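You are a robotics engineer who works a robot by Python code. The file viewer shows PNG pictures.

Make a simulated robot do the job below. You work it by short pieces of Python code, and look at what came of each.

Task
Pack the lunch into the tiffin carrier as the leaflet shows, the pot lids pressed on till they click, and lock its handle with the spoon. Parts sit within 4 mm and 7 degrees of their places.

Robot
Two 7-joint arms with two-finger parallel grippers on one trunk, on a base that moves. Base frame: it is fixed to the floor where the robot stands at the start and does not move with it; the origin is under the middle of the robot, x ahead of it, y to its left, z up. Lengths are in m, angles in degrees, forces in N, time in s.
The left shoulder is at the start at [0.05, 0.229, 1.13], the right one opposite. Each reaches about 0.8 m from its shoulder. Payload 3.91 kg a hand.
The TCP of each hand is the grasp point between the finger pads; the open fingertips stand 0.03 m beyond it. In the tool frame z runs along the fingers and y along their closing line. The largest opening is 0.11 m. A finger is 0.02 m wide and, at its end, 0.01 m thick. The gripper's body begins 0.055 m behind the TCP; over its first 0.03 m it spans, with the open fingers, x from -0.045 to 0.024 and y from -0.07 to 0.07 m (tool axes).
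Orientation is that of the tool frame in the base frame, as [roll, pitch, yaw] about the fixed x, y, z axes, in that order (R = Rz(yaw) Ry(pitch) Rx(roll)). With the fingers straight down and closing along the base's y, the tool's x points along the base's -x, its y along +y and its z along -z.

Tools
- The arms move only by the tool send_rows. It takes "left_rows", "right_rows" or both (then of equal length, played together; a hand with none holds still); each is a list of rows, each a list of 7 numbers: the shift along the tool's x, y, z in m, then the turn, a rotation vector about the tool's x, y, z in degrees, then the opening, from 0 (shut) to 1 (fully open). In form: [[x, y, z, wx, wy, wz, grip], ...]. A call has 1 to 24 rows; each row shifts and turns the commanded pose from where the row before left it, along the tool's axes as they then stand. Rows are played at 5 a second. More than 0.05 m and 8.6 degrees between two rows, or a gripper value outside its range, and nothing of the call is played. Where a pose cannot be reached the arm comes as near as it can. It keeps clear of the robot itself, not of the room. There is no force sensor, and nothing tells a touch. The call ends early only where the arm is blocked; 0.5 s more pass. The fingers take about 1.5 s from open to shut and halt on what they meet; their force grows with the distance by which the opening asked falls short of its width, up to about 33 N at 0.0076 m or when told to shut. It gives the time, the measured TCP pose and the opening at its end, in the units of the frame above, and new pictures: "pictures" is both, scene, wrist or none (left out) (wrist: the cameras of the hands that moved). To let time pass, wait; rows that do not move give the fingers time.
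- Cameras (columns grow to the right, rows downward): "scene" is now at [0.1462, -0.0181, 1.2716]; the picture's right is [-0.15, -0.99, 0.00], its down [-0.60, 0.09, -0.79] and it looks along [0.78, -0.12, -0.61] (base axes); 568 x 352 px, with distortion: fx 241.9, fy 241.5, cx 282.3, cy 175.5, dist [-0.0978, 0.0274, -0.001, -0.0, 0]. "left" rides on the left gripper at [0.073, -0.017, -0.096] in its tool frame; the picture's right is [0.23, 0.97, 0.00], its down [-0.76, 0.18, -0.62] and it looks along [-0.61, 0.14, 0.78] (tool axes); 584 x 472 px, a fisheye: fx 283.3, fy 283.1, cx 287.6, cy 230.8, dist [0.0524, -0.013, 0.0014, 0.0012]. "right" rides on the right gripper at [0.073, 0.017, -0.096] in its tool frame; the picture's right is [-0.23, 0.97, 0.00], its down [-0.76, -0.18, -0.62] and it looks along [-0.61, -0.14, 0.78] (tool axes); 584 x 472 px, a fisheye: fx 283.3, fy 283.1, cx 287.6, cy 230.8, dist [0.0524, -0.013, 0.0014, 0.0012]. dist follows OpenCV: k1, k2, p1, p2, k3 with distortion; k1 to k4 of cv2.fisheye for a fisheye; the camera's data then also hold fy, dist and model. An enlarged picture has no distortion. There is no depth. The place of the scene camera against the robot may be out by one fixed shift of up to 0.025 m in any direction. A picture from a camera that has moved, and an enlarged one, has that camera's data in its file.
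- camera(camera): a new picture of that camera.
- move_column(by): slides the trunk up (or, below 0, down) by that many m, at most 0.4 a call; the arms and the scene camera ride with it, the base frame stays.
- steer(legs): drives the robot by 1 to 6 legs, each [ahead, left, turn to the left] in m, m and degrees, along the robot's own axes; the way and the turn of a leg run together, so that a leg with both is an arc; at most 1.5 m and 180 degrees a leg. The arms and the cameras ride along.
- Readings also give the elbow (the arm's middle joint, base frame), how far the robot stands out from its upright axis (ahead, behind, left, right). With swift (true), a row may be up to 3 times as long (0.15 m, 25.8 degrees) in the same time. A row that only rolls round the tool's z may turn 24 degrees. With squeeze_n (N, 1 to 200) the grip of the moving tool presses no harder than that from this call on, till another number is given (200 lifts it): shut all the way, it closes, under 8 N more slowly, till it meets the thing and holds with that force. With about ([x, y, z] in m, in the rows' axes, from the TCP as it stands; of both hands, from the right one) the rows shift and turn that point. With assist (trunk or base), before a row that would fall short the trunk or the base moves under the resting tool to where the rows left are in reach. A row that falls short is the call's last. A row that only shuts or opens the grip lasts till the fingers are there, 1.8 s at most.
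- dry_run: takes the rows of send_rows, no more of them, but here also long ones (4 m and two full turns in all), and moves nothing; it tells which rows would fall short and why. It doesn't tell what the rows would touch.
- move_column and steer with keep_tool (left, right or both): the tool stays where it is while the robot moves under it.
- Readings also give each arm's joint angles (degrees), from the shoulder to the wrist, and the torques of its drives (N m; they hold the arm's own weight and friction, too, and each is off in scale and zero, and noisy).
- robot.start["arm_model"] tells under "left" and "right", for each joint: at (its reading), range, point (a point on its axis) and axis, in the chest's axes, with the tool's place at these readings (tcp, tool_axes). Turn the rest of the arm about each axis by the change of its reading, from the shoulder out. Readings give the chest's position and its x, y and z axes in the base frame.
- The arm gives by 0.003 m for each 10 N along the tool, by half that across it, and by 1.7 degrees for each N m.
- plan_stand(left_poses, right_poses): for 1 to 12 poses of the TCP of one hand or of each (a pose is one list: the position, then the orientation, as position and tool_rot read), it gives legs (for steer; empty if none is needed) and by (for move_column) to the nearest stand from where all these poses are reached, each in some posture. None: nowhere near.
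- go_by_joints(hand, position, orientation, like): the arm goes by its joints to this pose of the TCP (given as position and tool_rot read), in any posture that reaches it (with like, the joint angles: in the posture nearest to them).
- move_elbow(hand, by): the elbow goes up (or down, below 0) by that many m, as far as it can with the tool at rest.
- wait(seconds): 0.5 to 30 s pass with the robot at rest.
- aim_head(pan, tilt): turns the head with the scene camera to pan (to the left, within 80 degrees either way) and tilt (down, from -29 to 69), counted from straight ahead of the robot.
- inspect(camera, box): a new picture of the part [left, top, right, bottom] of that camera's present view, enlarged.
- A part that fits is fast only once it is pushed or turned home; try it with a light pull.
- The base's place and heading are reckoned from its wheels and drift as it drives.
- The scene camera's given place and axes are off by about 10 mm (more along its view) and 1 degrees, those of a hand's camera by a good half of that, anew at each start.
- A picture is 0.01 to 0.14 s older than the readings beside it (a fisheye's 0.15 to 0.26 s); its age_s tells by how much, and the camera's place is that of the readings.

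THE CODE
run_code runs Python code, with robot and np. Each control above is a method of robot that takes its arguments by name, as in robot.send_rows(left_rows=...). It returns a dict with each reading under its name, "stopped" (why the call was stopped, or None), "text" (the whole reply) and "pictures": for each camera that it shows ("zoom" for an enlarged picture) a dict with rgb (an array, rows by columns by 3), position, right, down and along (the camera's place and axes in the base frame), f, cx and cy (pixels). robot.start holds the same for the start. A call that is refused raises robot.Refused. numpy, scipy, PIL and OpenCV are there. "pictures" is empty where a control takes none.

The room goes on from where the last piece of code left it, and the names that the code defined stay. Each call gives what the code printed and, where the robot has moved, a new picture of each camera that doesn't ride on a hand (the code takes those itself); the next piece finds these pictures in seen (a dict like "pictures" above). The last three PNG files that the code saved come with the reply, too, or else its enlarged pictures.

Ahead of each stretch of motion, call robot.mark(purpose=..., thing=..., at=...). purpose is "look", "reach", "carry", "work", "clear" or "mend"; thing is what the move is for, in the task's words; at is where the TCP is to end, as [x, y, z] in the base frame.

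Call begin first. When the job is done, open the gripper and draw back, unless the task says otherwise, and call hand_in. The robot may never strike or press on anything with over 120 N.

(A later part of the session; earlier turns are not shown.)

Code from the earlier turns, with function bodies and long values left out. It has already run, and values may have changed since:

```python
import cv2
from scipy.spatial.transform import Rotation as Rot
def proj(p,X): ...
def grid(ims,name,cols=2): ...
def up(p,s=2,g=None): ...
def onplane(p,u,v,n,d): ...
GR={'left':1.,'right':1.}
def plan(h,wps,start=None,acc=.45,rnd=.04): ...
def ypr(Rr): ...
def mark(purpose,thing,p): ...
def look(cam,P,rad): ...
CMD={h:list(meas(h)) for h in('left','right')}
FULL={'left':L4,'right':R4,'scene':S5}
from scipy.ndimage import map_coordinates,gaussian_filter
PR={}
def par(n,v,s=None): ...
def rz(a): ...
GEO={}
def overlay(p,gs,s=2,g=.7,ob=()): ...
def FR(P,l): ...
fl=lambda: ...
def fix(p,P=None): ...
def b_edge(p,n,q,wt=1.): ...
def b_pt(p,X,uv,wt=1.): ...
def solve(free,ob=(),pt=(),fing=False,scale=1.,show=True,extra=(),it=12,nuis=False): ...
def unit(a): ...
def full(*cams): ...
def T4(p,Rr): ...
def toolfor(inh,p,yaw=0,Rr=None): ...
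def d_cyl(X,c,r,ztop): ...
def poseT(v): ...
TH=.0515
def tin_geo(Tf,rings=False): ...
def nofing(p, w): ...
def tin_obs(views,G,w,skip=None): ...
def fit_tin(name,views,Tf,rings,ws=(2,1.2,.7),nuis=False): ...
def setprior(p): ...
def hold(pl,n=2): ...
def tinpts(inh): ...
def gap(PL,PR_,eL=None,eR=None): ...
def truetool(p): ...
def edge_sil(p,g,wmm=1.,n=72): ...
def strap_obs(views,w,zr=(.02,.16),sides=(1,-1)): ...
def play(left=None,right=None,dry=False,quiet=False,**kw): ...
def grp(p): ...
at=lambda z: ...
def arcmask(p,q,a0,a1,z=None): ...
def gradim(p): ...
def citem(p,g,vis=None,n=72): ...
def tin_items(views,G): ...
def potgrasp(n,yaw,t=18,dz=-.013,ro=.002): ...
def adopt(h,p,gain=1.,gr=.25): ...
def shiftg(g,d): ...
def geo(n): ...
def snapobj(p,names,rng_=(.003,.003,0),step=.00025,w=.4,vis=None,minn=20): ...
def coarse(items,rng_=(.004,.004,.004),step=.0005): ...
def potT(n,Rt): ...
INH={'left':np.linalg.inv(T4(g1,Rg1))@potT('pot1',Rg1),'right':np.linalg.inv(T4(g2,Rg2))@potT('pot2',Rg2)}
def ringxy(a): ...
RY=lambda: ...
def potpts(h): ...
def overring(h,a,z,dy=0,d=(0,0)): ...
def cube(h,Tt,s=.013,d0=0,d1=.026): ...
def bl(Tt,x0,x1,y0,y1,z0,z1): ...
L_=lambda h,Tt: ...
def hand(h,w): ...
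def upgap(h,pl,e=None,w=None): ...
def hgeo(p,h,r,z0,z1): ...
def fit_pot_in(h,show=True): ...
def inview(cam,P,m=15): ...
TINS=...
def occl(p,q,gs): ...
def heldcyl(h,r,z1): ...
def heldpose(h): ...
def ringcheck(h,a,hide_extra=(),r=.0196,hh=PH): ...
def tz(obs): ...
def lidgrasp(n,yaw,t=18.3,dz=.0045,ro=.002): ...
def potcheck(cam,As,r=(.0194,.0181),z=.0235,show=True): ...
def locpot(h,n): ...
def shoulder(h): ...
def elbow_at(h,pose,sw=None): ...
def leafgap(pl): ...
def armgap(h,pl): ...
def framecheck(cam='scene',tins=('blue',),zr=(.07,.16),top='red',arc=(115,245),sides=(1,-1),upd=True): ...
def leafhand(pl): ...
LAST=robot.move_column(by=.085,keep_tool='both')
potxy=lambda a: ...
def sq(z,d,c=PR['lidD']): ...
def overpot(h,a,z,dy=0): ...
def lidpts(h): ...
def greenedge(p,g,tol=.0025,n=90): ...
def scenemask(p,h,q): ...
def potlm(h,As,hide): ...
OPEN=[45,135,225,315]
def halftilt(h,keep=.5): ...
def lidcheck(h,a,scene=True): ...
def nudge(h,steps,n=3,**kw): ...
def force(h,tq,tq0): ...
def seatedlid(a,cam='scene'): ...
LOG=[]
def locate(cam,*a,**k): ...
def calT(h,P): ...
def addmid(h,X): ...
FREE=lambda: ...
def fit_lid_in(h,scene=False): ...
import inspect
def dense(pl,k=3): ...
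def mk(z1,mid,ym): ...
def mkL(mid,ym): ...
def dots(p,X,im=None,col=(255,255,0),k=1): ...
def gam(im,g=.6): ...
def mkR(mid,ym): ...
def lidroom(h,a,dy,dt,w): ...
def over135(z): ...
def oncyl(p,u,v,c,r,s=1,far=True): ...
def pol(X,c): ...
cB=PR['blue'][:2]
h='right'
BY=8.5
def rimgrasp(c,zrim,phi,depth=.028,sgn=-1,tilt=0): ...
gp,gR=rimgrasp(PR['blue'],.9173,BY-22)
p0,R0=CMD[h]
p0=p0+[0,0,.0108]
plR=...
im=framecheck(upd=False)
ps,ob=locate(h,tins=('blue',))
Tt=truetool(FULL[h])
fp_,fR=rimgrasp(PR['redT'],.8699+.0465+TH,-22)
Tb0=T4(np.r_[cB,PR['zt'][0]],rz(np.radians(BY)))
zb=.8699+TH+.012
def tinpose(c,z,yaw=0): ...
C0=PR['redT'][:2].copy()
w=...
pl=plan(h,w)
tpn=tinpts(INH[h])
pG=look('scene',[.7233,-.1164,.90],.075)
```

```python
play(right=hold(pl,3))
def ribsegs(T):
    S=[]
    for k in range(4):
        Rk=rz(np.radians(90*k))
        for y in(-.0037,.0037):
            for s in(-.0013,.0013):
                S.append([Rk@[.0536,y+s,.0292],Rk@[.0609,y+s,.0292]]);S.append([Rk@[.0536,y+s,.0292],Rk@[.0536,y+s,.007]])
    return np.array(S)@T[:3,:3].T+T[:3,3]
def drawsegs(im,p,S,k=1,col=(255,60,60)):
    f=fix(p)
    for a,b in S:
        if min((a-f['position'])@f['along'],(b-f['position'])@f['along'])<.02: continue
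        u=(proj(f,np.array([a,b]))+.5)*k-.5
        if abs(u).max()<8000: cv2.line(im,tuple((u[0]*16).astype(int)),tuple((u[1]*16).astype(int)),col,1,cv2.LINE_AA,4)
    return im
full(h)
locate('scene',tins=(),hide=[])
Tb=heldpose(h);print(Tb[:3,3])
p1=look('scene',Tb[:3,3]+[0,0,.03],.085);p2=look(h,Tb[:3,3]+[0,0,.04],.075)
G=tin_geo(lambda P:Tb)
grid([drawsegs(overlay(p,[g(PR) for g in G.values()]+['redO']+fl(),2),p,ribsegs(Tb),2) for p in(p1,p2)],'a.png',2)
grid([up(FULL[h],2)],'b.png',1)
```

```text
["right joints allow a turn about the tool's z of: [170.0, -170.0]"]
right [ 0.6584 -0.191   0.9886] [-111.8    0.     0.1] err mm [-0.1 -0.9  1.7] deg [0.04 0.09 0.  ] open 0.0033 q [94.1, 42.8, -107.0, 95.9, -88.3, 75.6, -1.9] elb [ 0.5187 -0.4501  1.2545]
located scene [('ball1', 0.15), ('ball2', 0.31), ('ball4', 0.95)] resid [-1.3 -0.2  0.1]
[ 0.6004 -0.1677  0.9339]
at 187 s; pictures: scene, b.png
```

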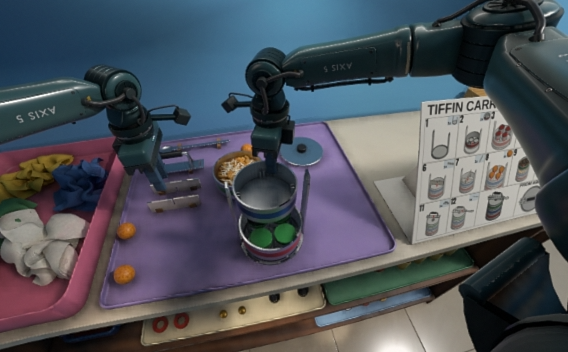

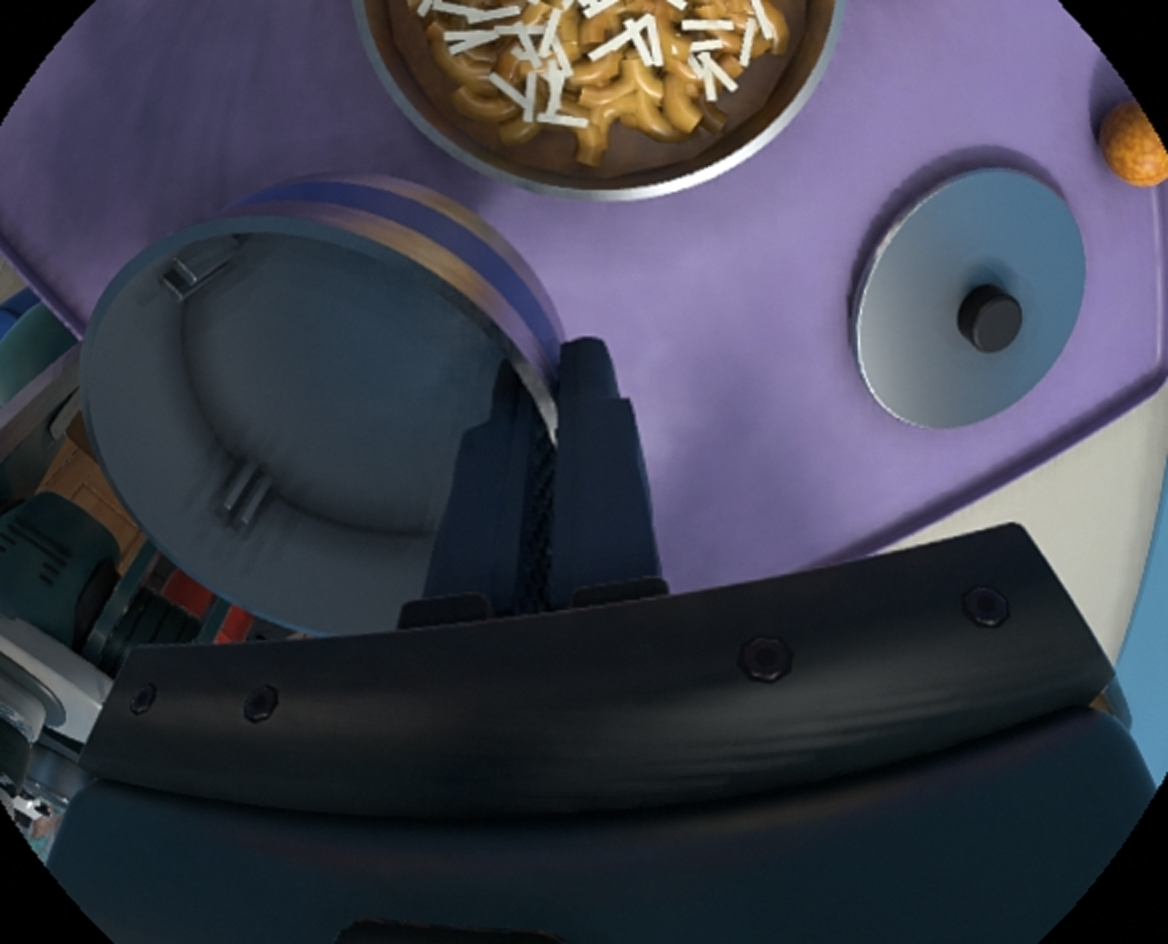

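```python
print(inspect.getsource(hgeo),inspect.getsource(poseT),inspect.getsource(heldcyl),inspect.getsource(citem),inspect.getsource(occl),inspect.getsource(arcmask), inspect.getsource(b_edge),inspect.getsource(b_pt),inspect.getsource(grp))
hide=[('c',Tb[:2,3],Tb[2,3],Tb[2,3]+TH,.066)]
def frame_lm(p,zr=(.07,.16),sides=(1,-1),hide=(),w=1.):
    return [(a,b,occl(a,q,hide)) for a,b,q in strap_obs([p],w,zr,sides)]
pS=look('scene',FR(PR,[0.01,0,.10]),.125)
ps,ob=locate('scene',tins=('red',),hide=hide,extra=lambda:[o for o in frame_lm(pS,(.01,.16),hide=hide) if len(o[2])>4])
ps2,ob2=locate(h,tins=('green',))
Tb=heldpose(h);print(Tb[:3,3])
p1=look('scene',Tb[:3,3]+[0,0,.03],.085);p2=look(h,Tb[:3,3]+[0,0,.04],.075)
G=tin_geo(lambda P:Tb)
grid([drawsegs(overlay(p,[g(PR) for g in G.values()]+['redO']+fl(),1),p,ribsegs(Tb),1) for p in(p1,p2)]+[overlay(pS,fl()+['redO'],1,ob=ob)],'a.png',3)
```

```text
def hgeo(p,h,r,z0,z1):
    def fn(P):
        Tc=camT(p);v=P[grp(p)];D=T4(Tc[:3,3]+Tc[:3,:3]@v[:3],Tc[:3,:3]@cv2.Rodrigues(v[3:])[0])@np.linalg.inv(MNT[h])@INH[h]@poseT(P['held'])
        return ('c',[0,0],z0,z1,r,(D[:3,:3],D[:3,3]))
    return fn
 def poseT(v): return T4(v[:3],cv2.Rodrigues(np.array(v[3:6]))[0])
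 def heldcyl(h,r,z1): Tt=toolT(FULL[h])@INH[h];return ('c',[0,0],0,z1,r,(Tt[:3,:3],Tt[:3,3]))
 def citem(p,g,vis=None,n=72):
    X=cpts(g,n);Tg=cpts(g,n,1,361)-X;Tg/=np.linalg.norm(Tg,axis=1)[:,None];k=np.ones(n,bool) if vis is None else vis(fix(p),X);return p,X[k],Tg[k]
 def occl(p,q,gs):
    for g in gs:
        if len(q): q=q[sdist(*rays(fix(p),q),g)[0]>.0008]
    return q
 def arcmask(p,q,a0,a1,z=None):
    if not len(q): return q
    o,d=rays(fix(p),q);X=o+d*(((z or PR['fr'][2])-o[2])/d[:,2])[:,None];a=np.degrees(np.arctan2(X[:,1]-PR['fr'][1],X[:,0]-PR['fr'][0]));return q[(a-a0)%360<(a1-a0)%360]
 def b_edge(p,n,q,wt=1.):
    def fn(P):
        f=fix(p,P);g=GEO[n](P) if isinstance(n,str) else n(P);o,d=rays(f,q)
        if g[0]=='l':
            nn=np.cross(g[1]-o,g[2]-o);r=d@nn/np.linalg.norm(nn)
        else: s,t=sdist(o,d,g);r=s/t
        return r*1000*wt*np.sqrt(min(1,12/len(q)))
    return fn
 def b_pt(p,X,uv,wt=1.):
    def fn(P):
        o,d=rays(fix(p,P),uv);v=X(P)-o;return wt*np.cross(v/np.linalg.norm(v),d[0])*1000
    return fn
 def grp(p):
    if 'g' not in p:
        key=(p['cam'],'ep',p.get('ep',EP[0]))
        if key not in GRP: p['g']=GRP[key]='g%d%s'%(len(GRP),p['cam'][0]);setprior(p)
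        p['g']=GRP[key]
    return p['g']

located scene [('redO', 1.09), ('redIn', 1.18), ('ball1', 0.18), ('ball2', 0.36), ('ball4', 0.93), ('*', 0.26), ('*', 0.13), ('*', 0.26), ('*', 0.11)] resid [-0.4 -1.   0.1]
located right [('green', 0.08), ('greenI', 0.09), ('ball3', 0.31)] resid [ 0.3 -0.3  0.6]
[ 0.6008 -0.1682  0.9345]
at 187 s; pictures: a.png
```

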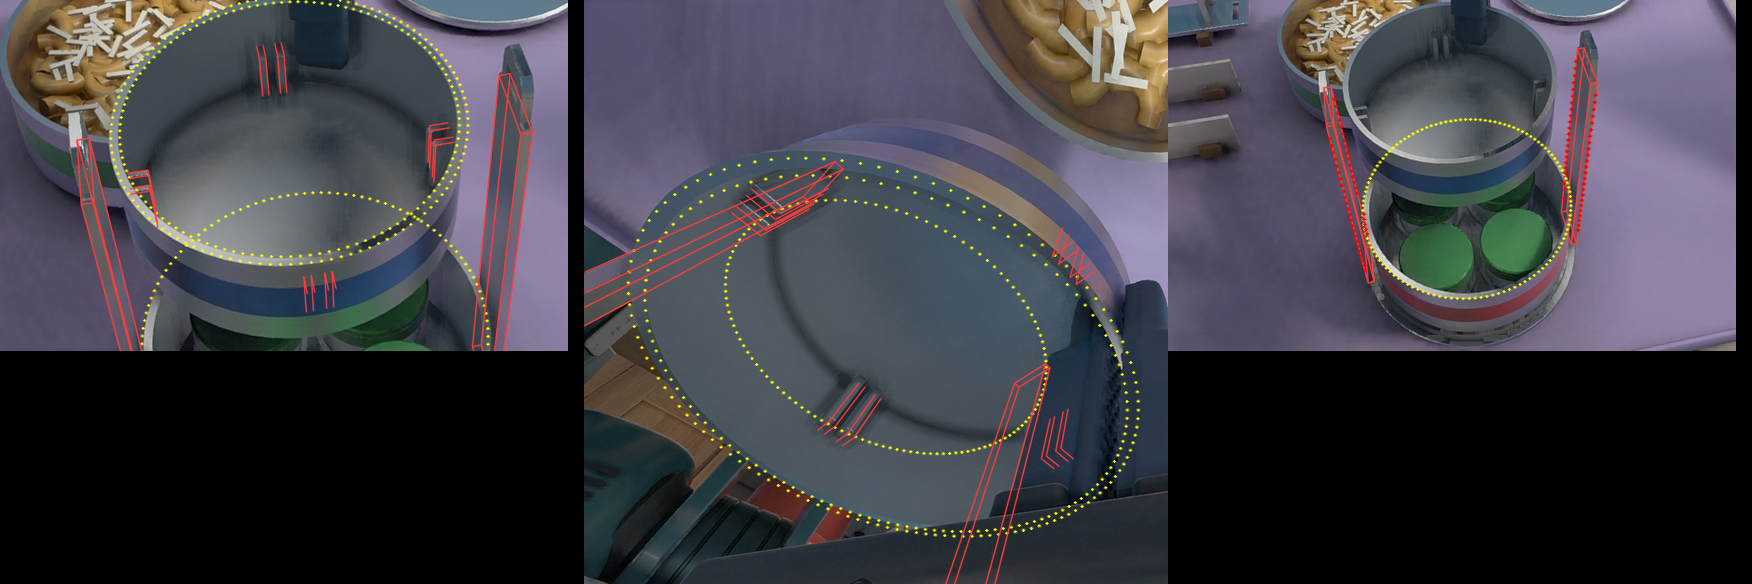

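```python
def multi_coarse(items,Tb,prior_axes,rngs,steps):
    # items: (p,Xlocal,Tlocal); search small motions of a body
    best=None
    import itertools
    for v in itertools.product(*[np.arange(-r,r+1e-9,s) for r,s in zip(rngs,steps)]):
        d=np.zeros(6)
        for a,x in zip(prior_axes,v): d+=np.array(a)*x
        T=Tb@poseT(d);sc=0
        for p,Xl,Tl in items:
            f=p.setdefault('_f',None) or fix(p);X=Xl@T[:3,:3].T+T[:3,3];U=proj(f,X);t=proj(f,X+1e-4*Tl@T[:3,:3].T)-U;t/=np.linalg.norm(t,axis=1)[:,None];nx,ny=-t[:,1],t[:,0]
            a,b,c=[map_coordinates(g,[U[:,1],U[:,0]],order=1) for g in gradim(p)];sc+=np.minimum(np.maximum(a*nx*nx+2*b*nx*ny+c*ny*ny,0)**.25,.6).sum()
        if best is None or sc>best[0]: best=(sc,d,v)
    return best
def circ_loc(r,z,n=90):
    a=np.linspace(0,2*np.pi,n,endpoint=False);return np.stack([r*np.cos(a),r*np.sin(a),np.full(n,z)],1),np.stack([-np.sin(a),np.cos(a),0*a],1)
def rim_items(p,T):
    o=[]
    for r in(.0644,.0613):
        X,Tg=circ_loc(r,TH);U=proj(fix(p),X@T[:3,:3].T+T[:3,3]);H_,W_=p['rgb'].shape[:2];k=(U[:,0]>12)&(U[:,1]>12)&(U[:,0]<W_-13)&(U[:,1]<H_-13)
        if 'open' in p:
            if 'fm' not in p: p['fm']=nofing(p,p['open'])
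            k[k]&=p['fm'][U[k,1].astype(int),U[k,0].astype(int)]==0
        o.append((p,X[k],Tg[k]))
    return o
# motions about the pinch: turn about the tangent (sag), about the vertical, and radial shift
phi=-22;g0=np.r_[.0624*unit(phi)[:2],TH-.014]
def about(ax): ax=np.array(ax,float);return np.r_[-np.cross(ax,g0),ax]
AX=[about(unit(phi+90)),about([0,0,1]),np.r_[unit(phi),0,0,0]]
b=multi_coarse(rim_items(p2,Tb),Tb,AX,(.06,.04,.002),(.006,.008,.0005));print(b)
Tb1=Tb@poseT(b[1])
par('obj',np.zeros(6),[.003,.003,.003,.03,.03,.001])
Tf=lambda P:Tb1@poseT(P['obj'])
G,obw=fit_tin('obj',[p2],Tf,False,ws=(1,.6,.4));Tb2=Tf(PR)
print(Tb2[:3,3],Rot.from_matrix(Tb2[:3,:3]).as_euler('xyz',degrees=True))
grid([drawsegs(overlay(p,[g(PR) for g in G.values()],1,ob=obw),p,ribsegs(Tb2),1) for p in(p1,p2)],'a.png',2)
```

```text
(np.float64(55.39009295588217), array([ 0.0013,  0.0006, -0.0007, -0.0045, -0.0111, -0.016 ]), (np.float64(-0.01200000000000001), np.float64(-0.016), np.float64(0.0005)))
obj [-0.0007  0.0003 -0.0005  0.0021  0.0071  0.    ] +- [0.7 0.2 0.5 2.7 4.6 1. ]
res med 0.09 p90 0.25
[ 0.6014 -0.1673  0.9332] [-0.124  -0.2412 -0.691 ]
at 187 s; pictures: a.png
```

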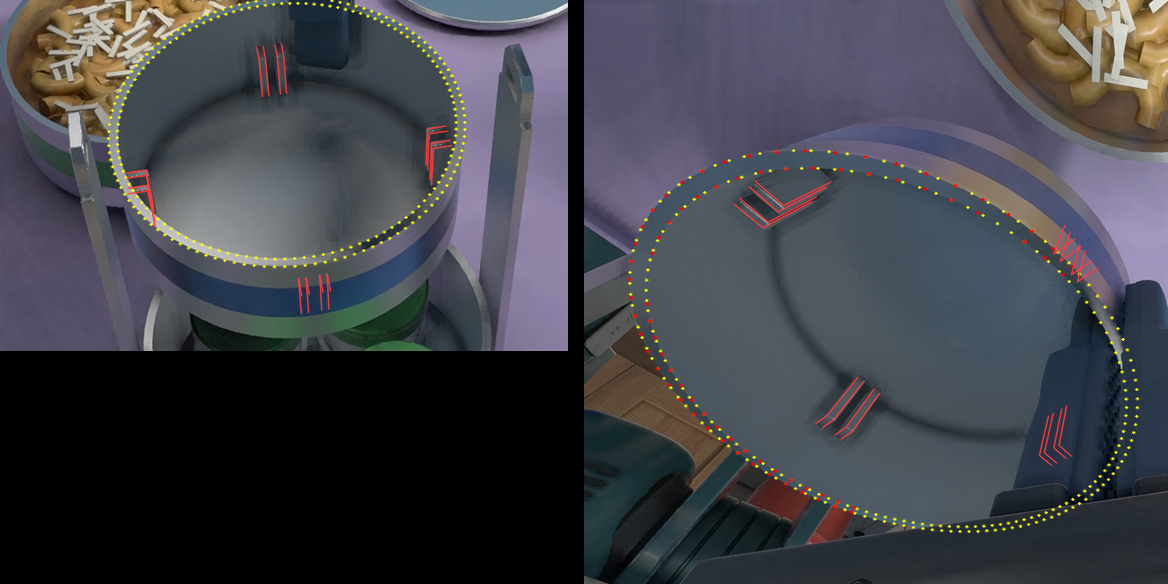

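```python
def stackcheck(h,low=None,lm=('green',),fresh=True,zr=(.01,.16),T0=None,food=False):
    """held tin against the frame; low: (centre xy, rim z) of the tin below"""
    if fresh: full(h);full('scene')
    locate(h,tins=lm);wl=list(LOG[-6:]);wl=[o for o in wl if o[0].get('g')==FULL[h].get('g')]
    Tb=heldpose(h) if T0 is None else T0
    hide=[('c',Tb[:2,3],Tb[2,3],Tb[2,3]+TH,.066)]
    pS=look('scene',FR(PR,[0.01,0,.10]),.125);p1=look('scene',Tb[:3,3]+[0,0,.035],.08);p2=look(h,Tb[:3,3]+[0,0,.04],.075);p3=look('scene',FR(PR,[0,0,.02]),.08)
    def flm(w):
        ob=[o for o in frame_lm(pS,zr,hide=hide,w=w) if len(o[2])>4]
        q=arcmask(p3,edge_sil(p3,GEO['flange'](PR),w),115,245)
        if len(q)>6: ob.append((p3,'flange',q))
        return ob
    for w in(2,1,.6): fo=flm(w);solve([],fo,nuis=True,show=False)
    d=coarse([citem(p1,g(PR)) for g in tin_geo(lambda P:Tb).values()],(.003,.003,0),.0003)
    par('obj',np.zeros(6),[.003,.003,.002,.004,.004,.0005]);Tf=lambda P:T4(Tb[:3,3]+P['obj'][:3],Tb[:3,:3]@cv2.Rodrigues(P['obj'][3:])[0]);G=tin_geo(Tf)
    ow=tin_obs([p2],G,.8);PR['obj'][:3]=d;os_=tin_obs([p1],G,.5);print('scene alone',np.round(1e3*d,1))
    rs=solve(['obj'],os_+ow+fo+wl,nuis=True,show=False)
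    for w in(.5,): os_=tin_obs([p1],G,w);ow=tin_obs([p2],G,w);rs=solve(['obj'],os_+ow+fo+wl,nuis=True,show=False)
    T=Tf(PR);INH[h]=np.linalg.inv(truetool(FULL[h]))@T
    print('tin',T[:3,3],'- frame',np.round(1e3*(T[:3,3]-PR['fr'][:3]),1),np.round(Rot.from_matrix(T[:3,:3]).as_euler('xyz',degrees=True),2),'res',[round(float(np.median(abs(r))),2) for r in rs],'true-CMD',np.round(1e3*(truetool(FULL[h])[:3,3]-CMD[h][0]),1))
    ims=[overlay(p,[g(PR) for g in G.values()]+(fl() if p is not p2 else []),1,ob=os_+ow+fo) for p in(p1,p2,pS)]
    if not food: ims=[drawsegs(i,p,ribsegs(T),1) for i,p in zip(ims[:2],(p1,p2))]+ims[2:]
    grid(ims,'a.png',3);return T
INH[h]=np.linalg.inv(truetool(FULL[h]))@Tb2
T=stackcheck(h,fresh=False)
```

```text
located right [('green', 0.07), ('greenI', 0.1), ('ball3', 0.3)] resid [ 0.3 -0.3  0.6]
scene alone [-0.  -0.9  0. ]
tin [ 0.6015 -0.1674  0.9331] - frame [48.5  0.2 67.4] [-0.08 -0.29 -0.7 ] res [0.09, 0.11, 0.12, 0.1, 0.17, 0.1, 0.18, 0.1, 0.14, 0.07, 0.08, 0.33, 0.06, 0.08, 0.33] true-CMD [ 0.2 -1.2  0.9]
at 187 s; pictures: a.png
```

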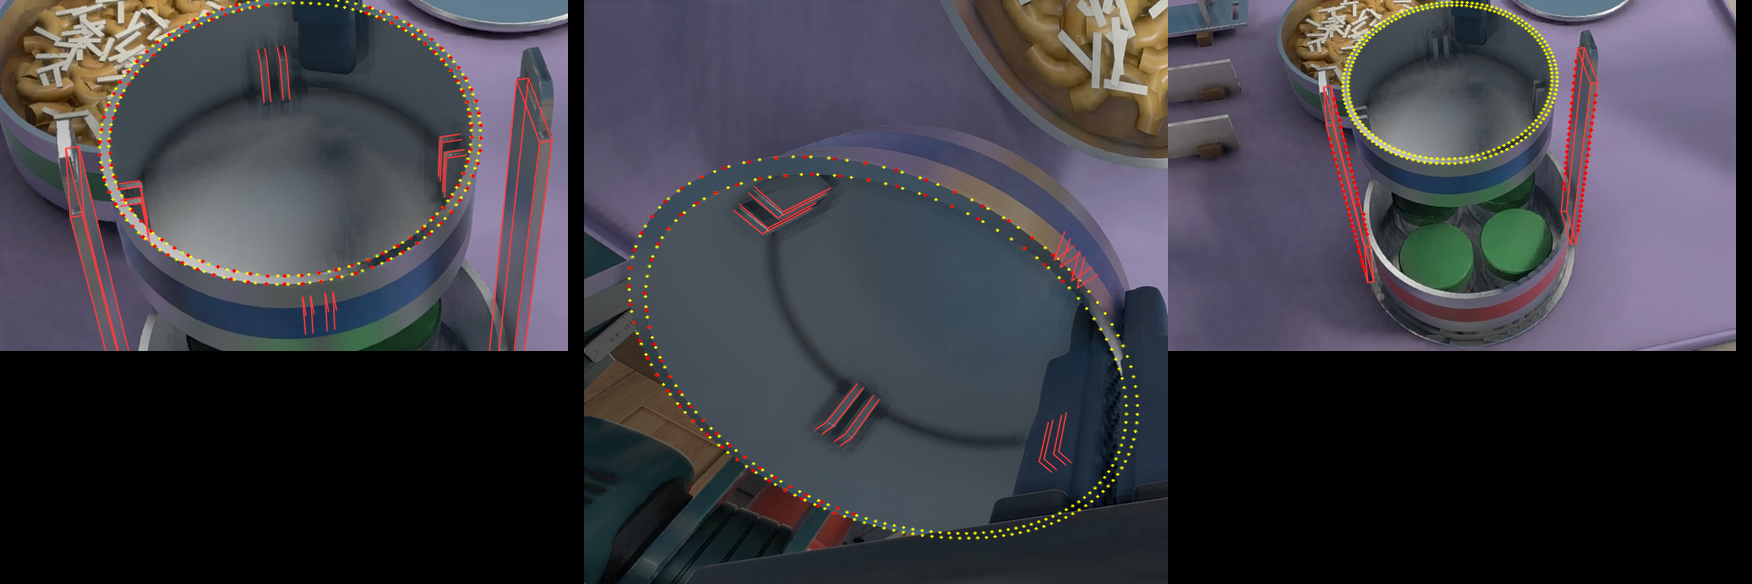

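```python
adopt(h,FULL[h],.9,.5)
C0=(PR['redT'][:2]+PR['fr'][:2])/2;zrim=.8699+TH
w=[tinpose(C0+[.0,0],zrim+.009,.2)+(None,.05,.006),tinpose(C0,zrim+.004,.2)+(None,.03)]
play(right=hold(plan(h,w),3))
T=stackcheck(h,zr=(.01,.16))
```

```text
adopt right [ 0.2 -1.2  0.9] [ 0.04 -0.05  0.04]
["right joints allow a turn about the tool's z of: [160.0, -170.0]"]
right [ 0.6109 -0.1891  0.9808] [-111.1    0.1    0.5] err mm [0.2 1.4 1. ] deg [-0.03  0.26 -0.24] open 0.0033 q [94.8, 45.3, -109.2, 106.6, -90.9, 73.9, 5.9] elb [ 0.5197 -0.4646  1.2555]
Traceback (most recent call last):
  File "code150", line 4, in stackcheck
    locate(h,tins=lm);wl=list(LOG[-6:]);wl=[o for o in wl if o[0].get('g')==FULL[h].get('g')]
    ~~~~~~^^^^^^^^^^^
  File "code105", line 5, in locate
    ps,ob=_locate(cam,*a,**k)
          ~~~~~~~^^^^^^^^^^^^
  File "code71", line 43, in locate
    ob=[o for o in ob if len(o[2])>8]+extra();rs=solve([],ob,nuis=True,show=False,scale=.7)
                                                 ~~~~~^^^^^^^^^^^^^^^^^^^^^^^^^^^^^^^^^^^^^
  File "code36", line 67, in solve
    if i>2 and np.abs(dx).max()<2e-5: break
               ~~~~~~~~~~~~~~^^
ValueError: zero-size array to reduction operation maximum which has no identity
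at 189 s; pictures: scene
```

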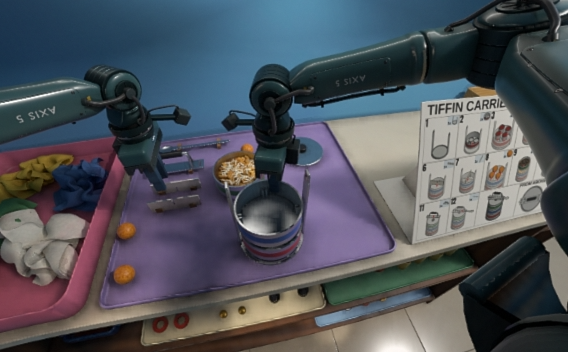

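```python
src=inspect.getsource(stackcheck).replace("locate(h,tins=lm);wl=list(LOG[-6:]);wl=[o for o in wl if o[0].get('g')==FULL[h].get('g')]","wl=trylocate(h,lm)")
def trylocate(h,lm,**k):
    try: return locate(h,tins=lm,**k)[1]
    except ValueError: print('no landmark for',h);return []
import linecache
def define(src,name):
    linecache.cache[name]=(len(src),None,src.splitlines(True),name);exec(compile(src,name,'exec'),globals())
define(src,'stackcheck_src')
T=stackcheck(h)
```

```text
no landmark for right
scene alone [-0.  -0.3  0. ]
tin [ 0.5531 -0.1661  0.926 ] - frame [ 0.1  1.5 60.3] [ 0.03  0.15 -0.1 ] res [0.06, 0.05, 0.12, 0.09, 0.19, 0.18, 0.11, 0.22, 0.17] true-CMD [0.3 0.8 0.4]
at 189 s; pictures: a.png
```

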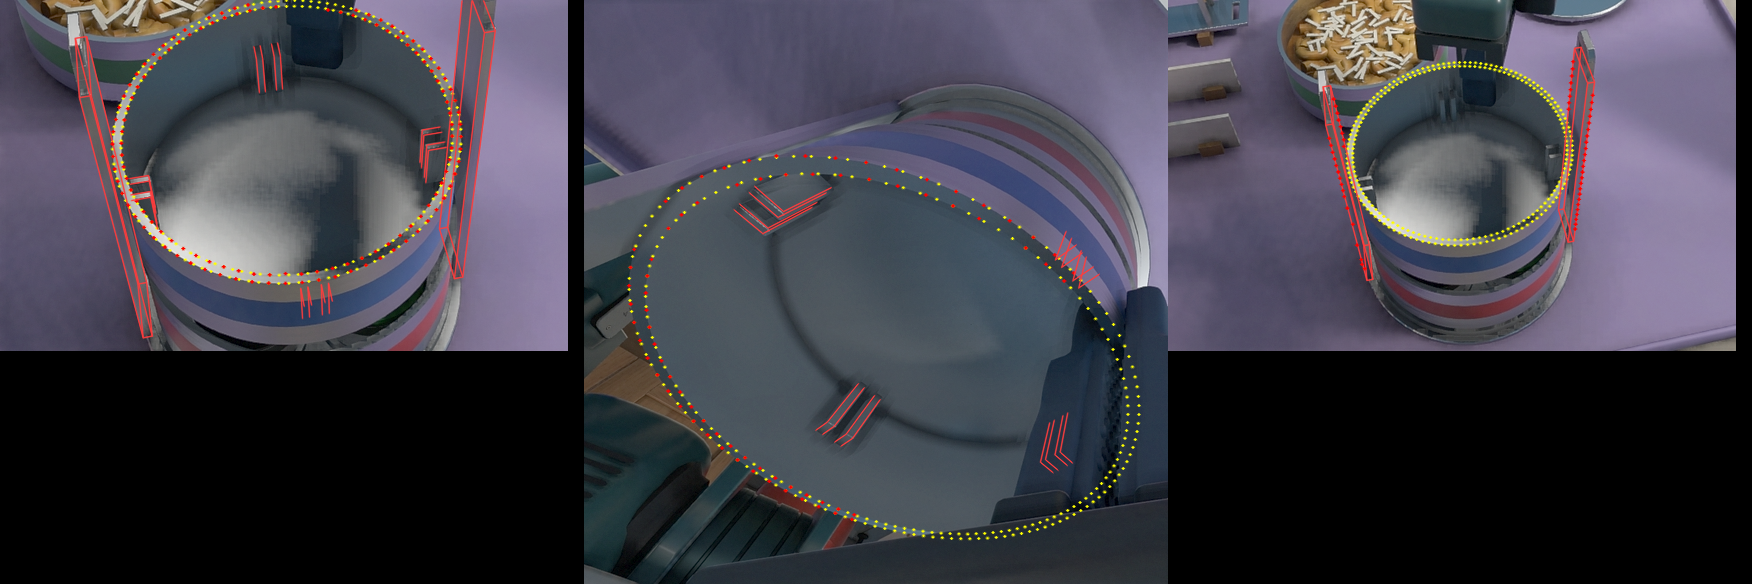

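```python
tq0=np.array(LAST['right_joint torques'])
adopt(h,FULL[h],1,0)
d=np.r_[C0-T[:2,3],0]*.9
nudge(h,[(d+[0,0,-.002],.012),(d+[0,0,-.0096],.015)])
print(force(h,LAST['right_joint torques'],tq0))
T=stackcheck(h)
```

```text
adopt right [0.3 0.8 0.4] [ 0.04  0.17 -0.31]
["right joints allow a turn about the tool's z of: [160.0, -170.0]"]
right [ 0.6103 -0.1905  0.9711] [-111.1    0.1    0.5] err mm [-0.4  0.2  0.5] deg [-0.03  0.26 -0.24] open 0.0033 q [93.7, 45.3, -109.7, 106.4, -91.9, 73.0, 6.0] elb [ 0.5218 -0.4597  1.2495]
[ 0.1  0.7 -2.1]
no landmark for right
scene alone [-0.  -0.3  0. ]
tin [ 0.5525 -0.1676  0.9168] - frame [-0.5  0.  51. ] [-0.1   0.12 -0.13] res [0.05, 0.05, 0.13, 0.1, 0.11, 0.12, 0.12, 0.09, 0.14] true-CMD [-0.3 -0.2  0.4]
at 190 s; pictures: scene, a.png
```

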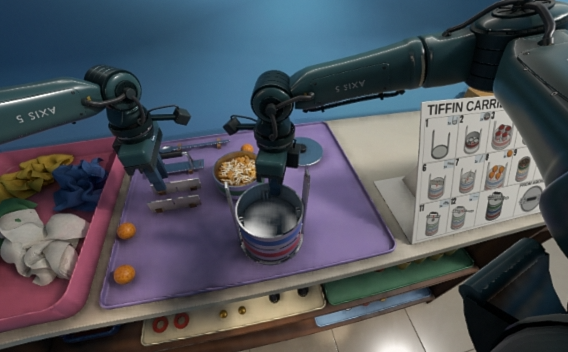

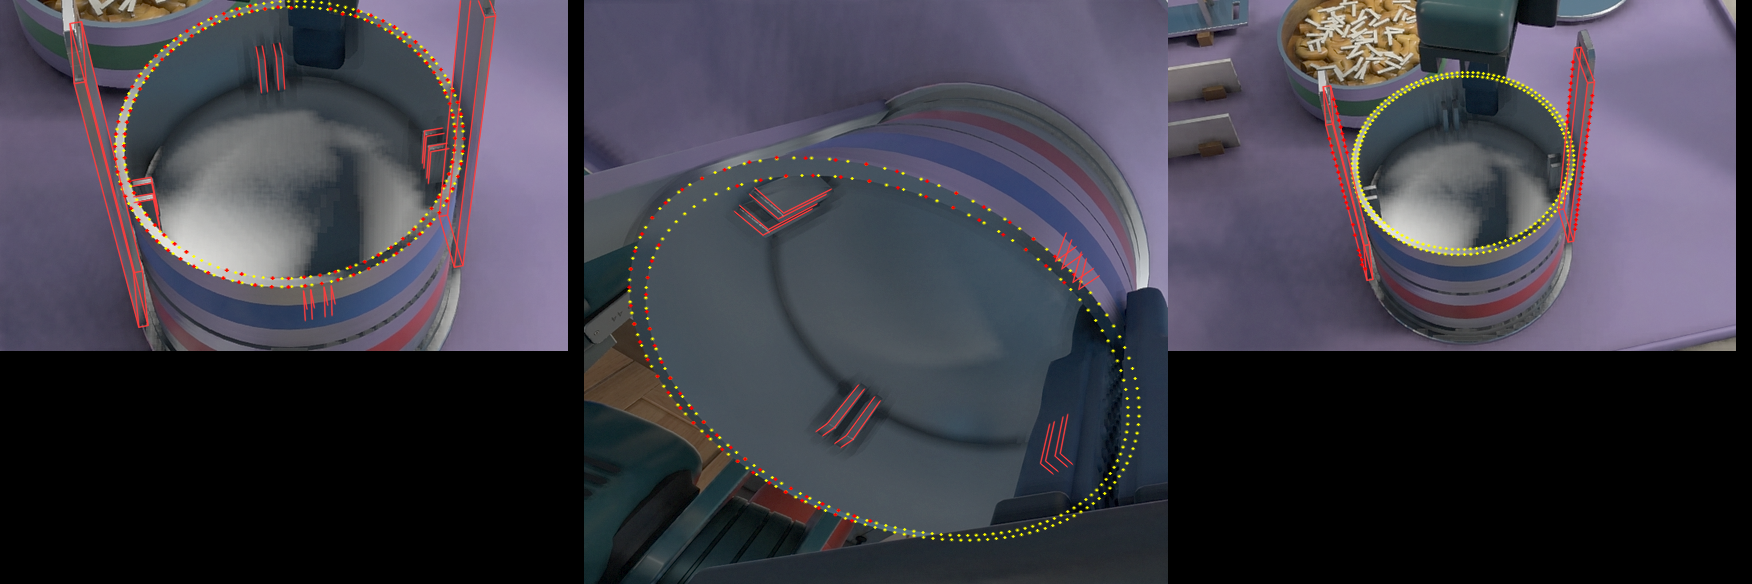

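```python
pa=look('scene',np.r_[C0+[-.06,0],zrim],.035);pb=look(h,np.r_[C0+[.045,.045],zrim],.03);pc=look('left',np.r_[C0+[.03,.05],zrim],.05)
grid([up(pa,1,.7),up(pb,1,.7),up(pc,1,.7)],'a.png',3)
```

```text
at 190 s; pictures: a.png
```

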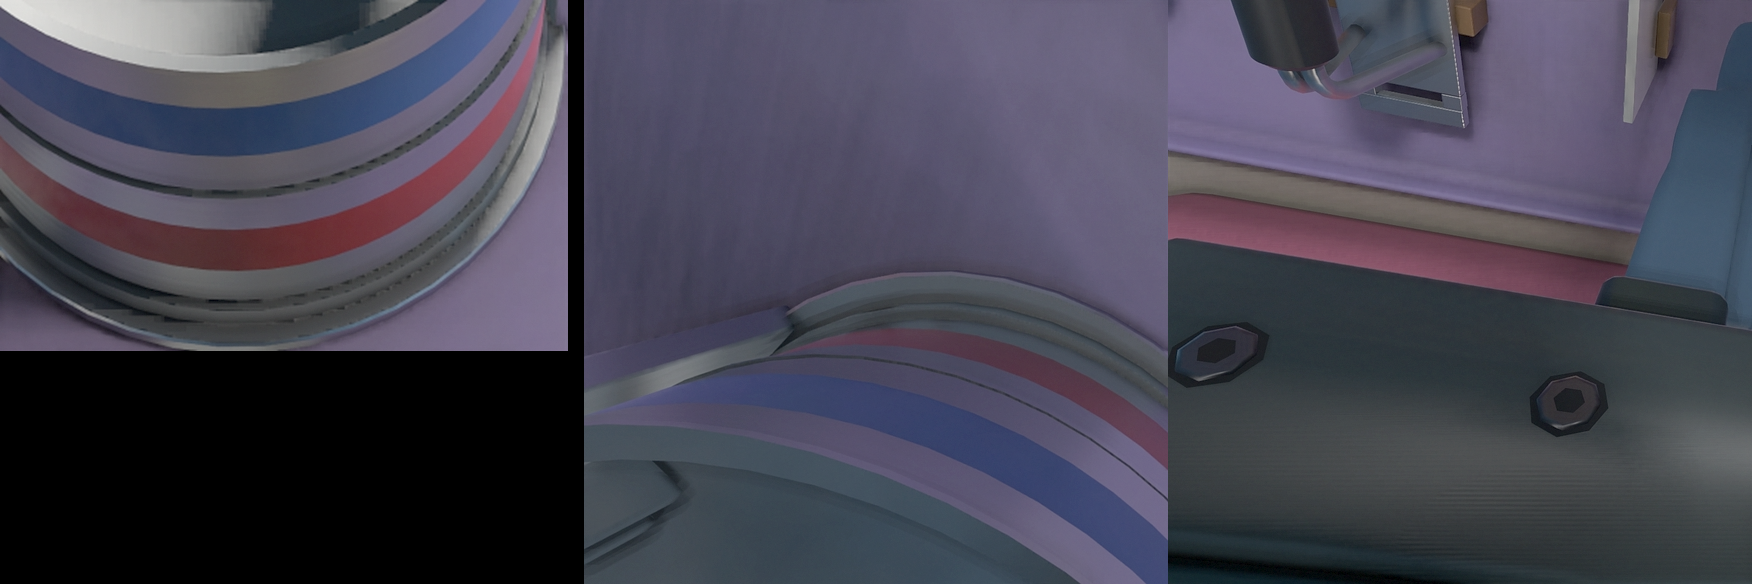

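```python
nudge(h,[([0,0,-.0025],.012)],n=2)
print(force(h,LAST['right_joint torques'],tq0))
T=stackcheck(h)
pa=look('scene',np.r_[C0+[-.06,0],zrim],.035);pb=look(h,np.r_[C0+[.045,.045],zrim],.03)
grid([up(pa,1,.7),up(pb,1,.7)],'b.png',2)
```

```text
["right joints allow a turn about the tool's z of: [160.0, -170.0]"]
right [ 0.6101 -0.1904  0.9711] [-111.1    0.1    0.2] err mm [-0.6  0.4  3. ] deg [-0.14 -0.02 -0.24] open 0.0033 q [93.7, 45.3, -109.6, 106.5, -92.0, 73.1, 6.0] elb [ 0.5218 -0.4597  1.2495]
[-1.   1.6 -6.6]
no landmark for right
scene alone [ 0.6 -0.6  0. ]
tin [ 0.5527 -0.1676  0.9161] - frame [-0.3  0.1 50.4] [-0.12  0.02 -0.13] res [0.07, 0.04, 0.14, 0.13, 0.1, 0.13, 0.17, 0.1, 0.12] true-CMD [-0.4 -0.1  2.2]
at 191 s; pictures: scene, a.png, b.png
```

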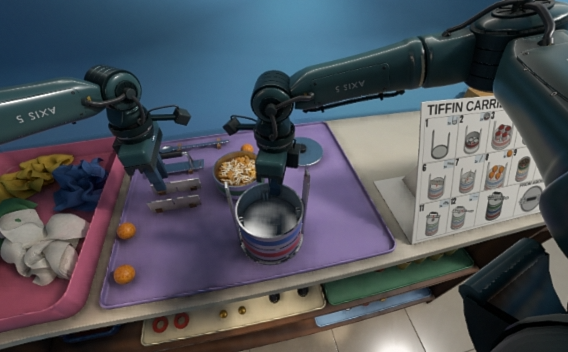

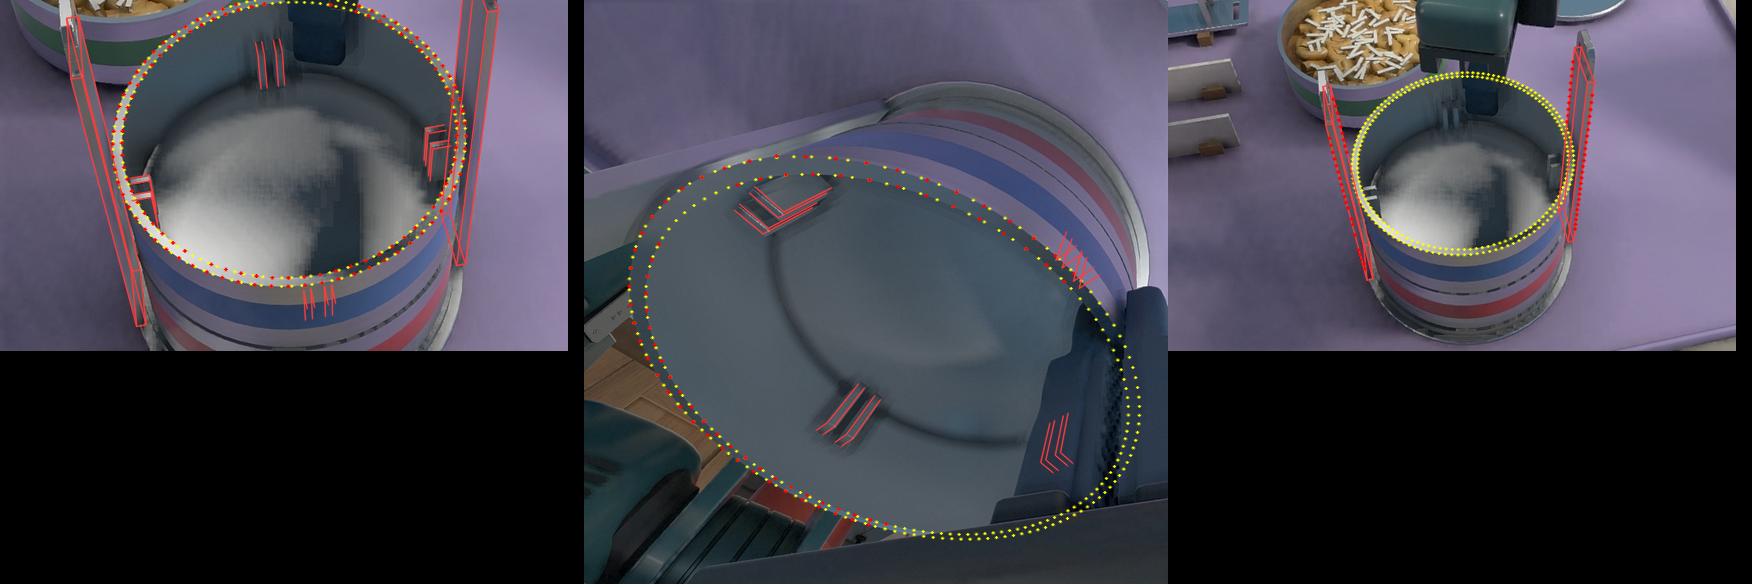

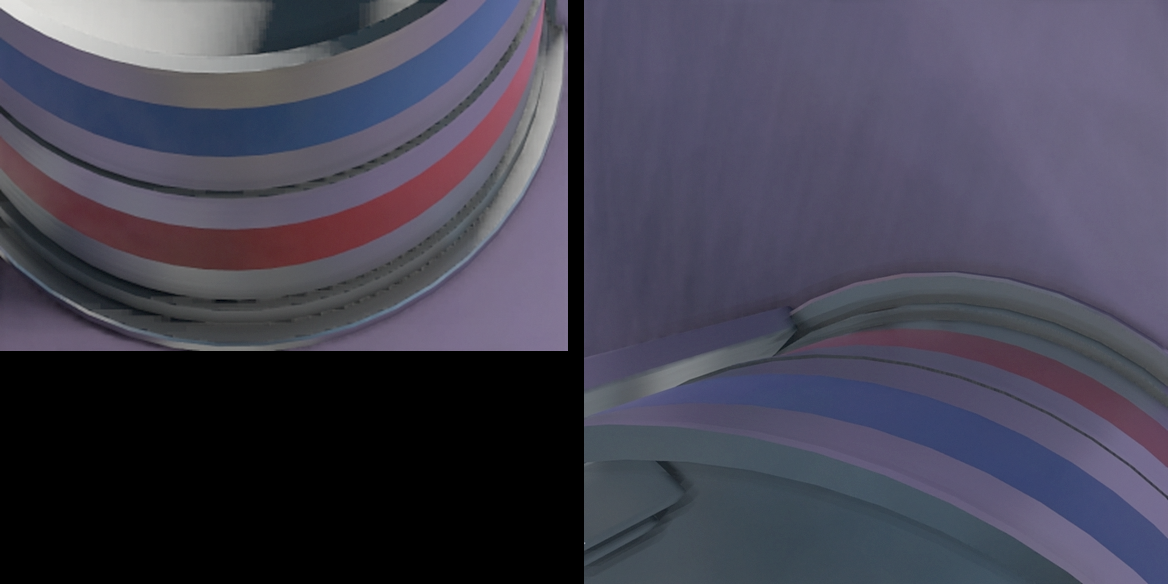

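```python
par('blueT',np.r_[T[:3,3],0,0,np.radians(-.13)],[.001,.001,.0005,.003,.003,.01])
full('left');trylocate('left',('green',))
DL=look('left',[.695,.045,.885],.085);DS=look('scene',[.695,.045,.885],.075)
grid([up(DL,2,.8)],'a.png',1);grid([up(DS,2,.8)],'b.png',1)
```

```text
located left [('ball1', 0.22)] resid [-0.6  0.3  0.3]
at 191 s; pictures: a.png, b.png
```

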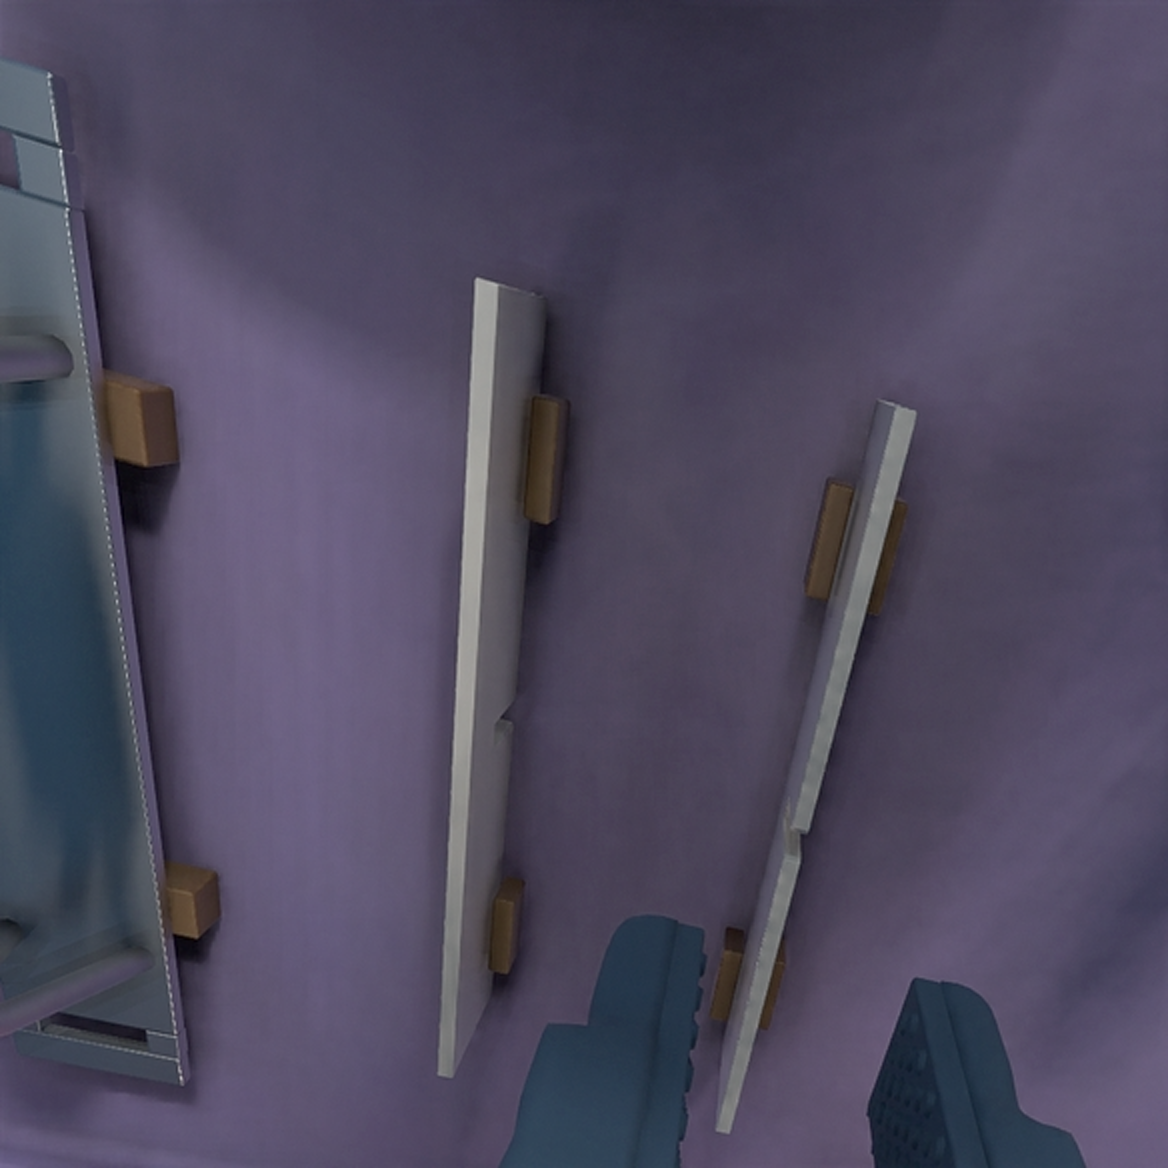

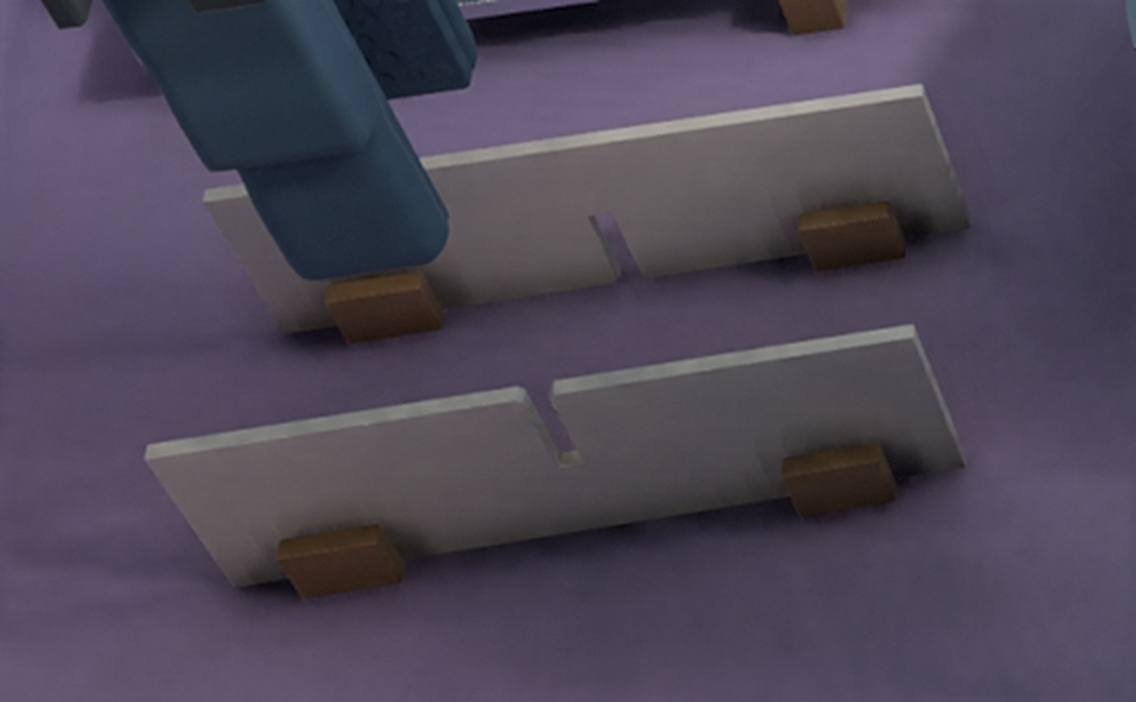

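```python
par('dd',[.119,.032,.003],[.005,.005,.001])
par('dv1',[.669,.045,PR['zt'][0],0,0,0],[.01,.01,.0005,.002,.03,.03]);par('dv2',[.724,.045,PR['zt'][0],0,0,0],[.01,.01,.0005,.002,.03,.03])
def dvc(sx,sy,sz,P=PR): L,H_,th=P['dd'];return np.array([sx*th/2,sy*L/2,sz*H_])
def dpt(n,sx,sy,sz): return lambda P:(lambda T:T[:3,:3]@dvc(sx,sy,sz,P)+T[:3,3])(poseT(P[n]))
def px(u,v,s=2): return np.array([[(u+.5)/s-.5,(v+.5)/s-.5]])
pts=[(DL,dpt('dv2',1,-1,1),px(476,277)),(DL,dpt('dv2',-1,-1,1),px(498,282)),(DL,dpt('dv2',1,1,1),px(437,1075)),(DL,dpt('dv2',-1,1,1),px(453,1077)),(DL,dpt('dv2',-1,-1,0),px(546,294)),
(DL,dpt('dv1',1,-1,1),px(897,405)),(DL,dpt('dv1',-1,-1,1),px(916,411)),(DL,dpt('dv1',1,-1,0),px(878,400)),(DL,dpt('dv1',1,1,1),px(716,1131)),(DL,dpt('dv1',-1,1,1),px(729,1133)),
(DS,dpt('dv1',-1,1,1),px(146,459)),(DS,dpt('dv1',1,1,1),px(148,446)),(DS,dpt('dv1',-1,-1,1),px(915,338)),(DS,dpt('dv1',1,-1,1),px(913,324)),(DS,dpt('dv1',-1,1,0),px(236,588)),(DS,dpt('dv1',-1,-1,0),px(966,466)),
(DS,dpt('dv2',-1,1,1),px(204,202)),(DS,dpt('dv2',1,1,1),px(206,190)),(DS,dpt('dv2',-1,-1,1),px(923,97)),(DS,dpt('dv2',1,-1,1),px(922,84)),(DS,dpt('dv2',-1,1,0),px(285,333)),(DS,dpt('dv2',-1,-1,0),px(970,228))]
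ps,obS=locate('scene',tins=())
obL=trylocate('left',('green',))
rs=solve(['dd','dv1','dv2'],obS+obL,pts,nuis=True)
print([round(float(np.linalg.norm(r)),1) for r in rs[-len(pts):]],np.degrees(PR['dv1'][3:]),np.degrees(PR['dv2'][3:]))
def divsegs(T):
    S=[]
    for a in(1,-1):
        for b in(1,-1): S.append([dvc(a,b,0),dvc(a,b,1)])
        for z in(0,1): S.append([dvc(a,1,z),dvc(a,-1,z)]);S.append([dvc(1,a,z),dvc(-1,a,z)])
    return np.array(S)@T[:3,:3].T+T[:3,3]
T1=poseT(PR['dv1']);T2=poseT(PR['dv2'])
for nm,T_,uvs in(('d1',T1,((522,399),(552,394),(561,466),(582,464))),('d2',T2,((589,215),(610,212),(619,283),(645,277)))):
    for u,v in uvs:
        X=onplane(fix(DS),*px(u,v)[0],T_[:3,0],T_[:3,0]@T_[:3,3]-PR['dd'][2]/2);print(nm,np.round(1e3*(X-T_[:3,3])@T_[:3,:3],1))
grid([drawsegs(up(p,1,.8),p,np.vstack([divsegs(T1),divsegs(T2)]),1) for p in(DL,DS)],'a.png',2)
```

```text
located scene [('ball1', 0.16), ('ball2', 0.32), ('ball4', 0.15)] resid [-1.2 -0.2  0. ]
located left [('ball1', 0.19)] resid [-0.6  0.3  0.3]
dd [0.1185 0.0357 0.0027] +- [0.4 0.5 0.1]
dv1 [0.6675 0.0453 0.8658 0.0002 0.0045 0.0069] +- [0.3 0.2 0.4 1.8 6.7 1.9]
dv2 [ 0.7227  0.0455  0.8659 -0.0001 -0.005   0.0061] +- [0.4 0.3 0.4 1.9 7.4 2.1]
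res med 0.17 p90 1.30
[0.8, 0.2, 0.9, 0.8, 1.0, 0.3, 0.3, 0.9, 0.5, 0.2, 0.3, 0.1, 0.6, 0.1, 0.4, 0.4, 0.3, 0.2, 0.4, 0.2, 0.1, 0.4] [0.0143 0.2597 0.3965] [-0.0058 -0.2841  0.3492]
d1 [-1.4  2.  35.7]
d1 [-1.4 -2.7 35.8]
d1 [-1.4  1.7 17.6]
d1 [-1.4 -1.5 17.3]
d2 [-1.4  1.9 18.4]
d2 [-1.4 -1.6 18.4]
d2 [-1.4  2.5 -0.3]
d2 [-1.4 -2.1  0.2]
at 191 s; pictures: a.png
```

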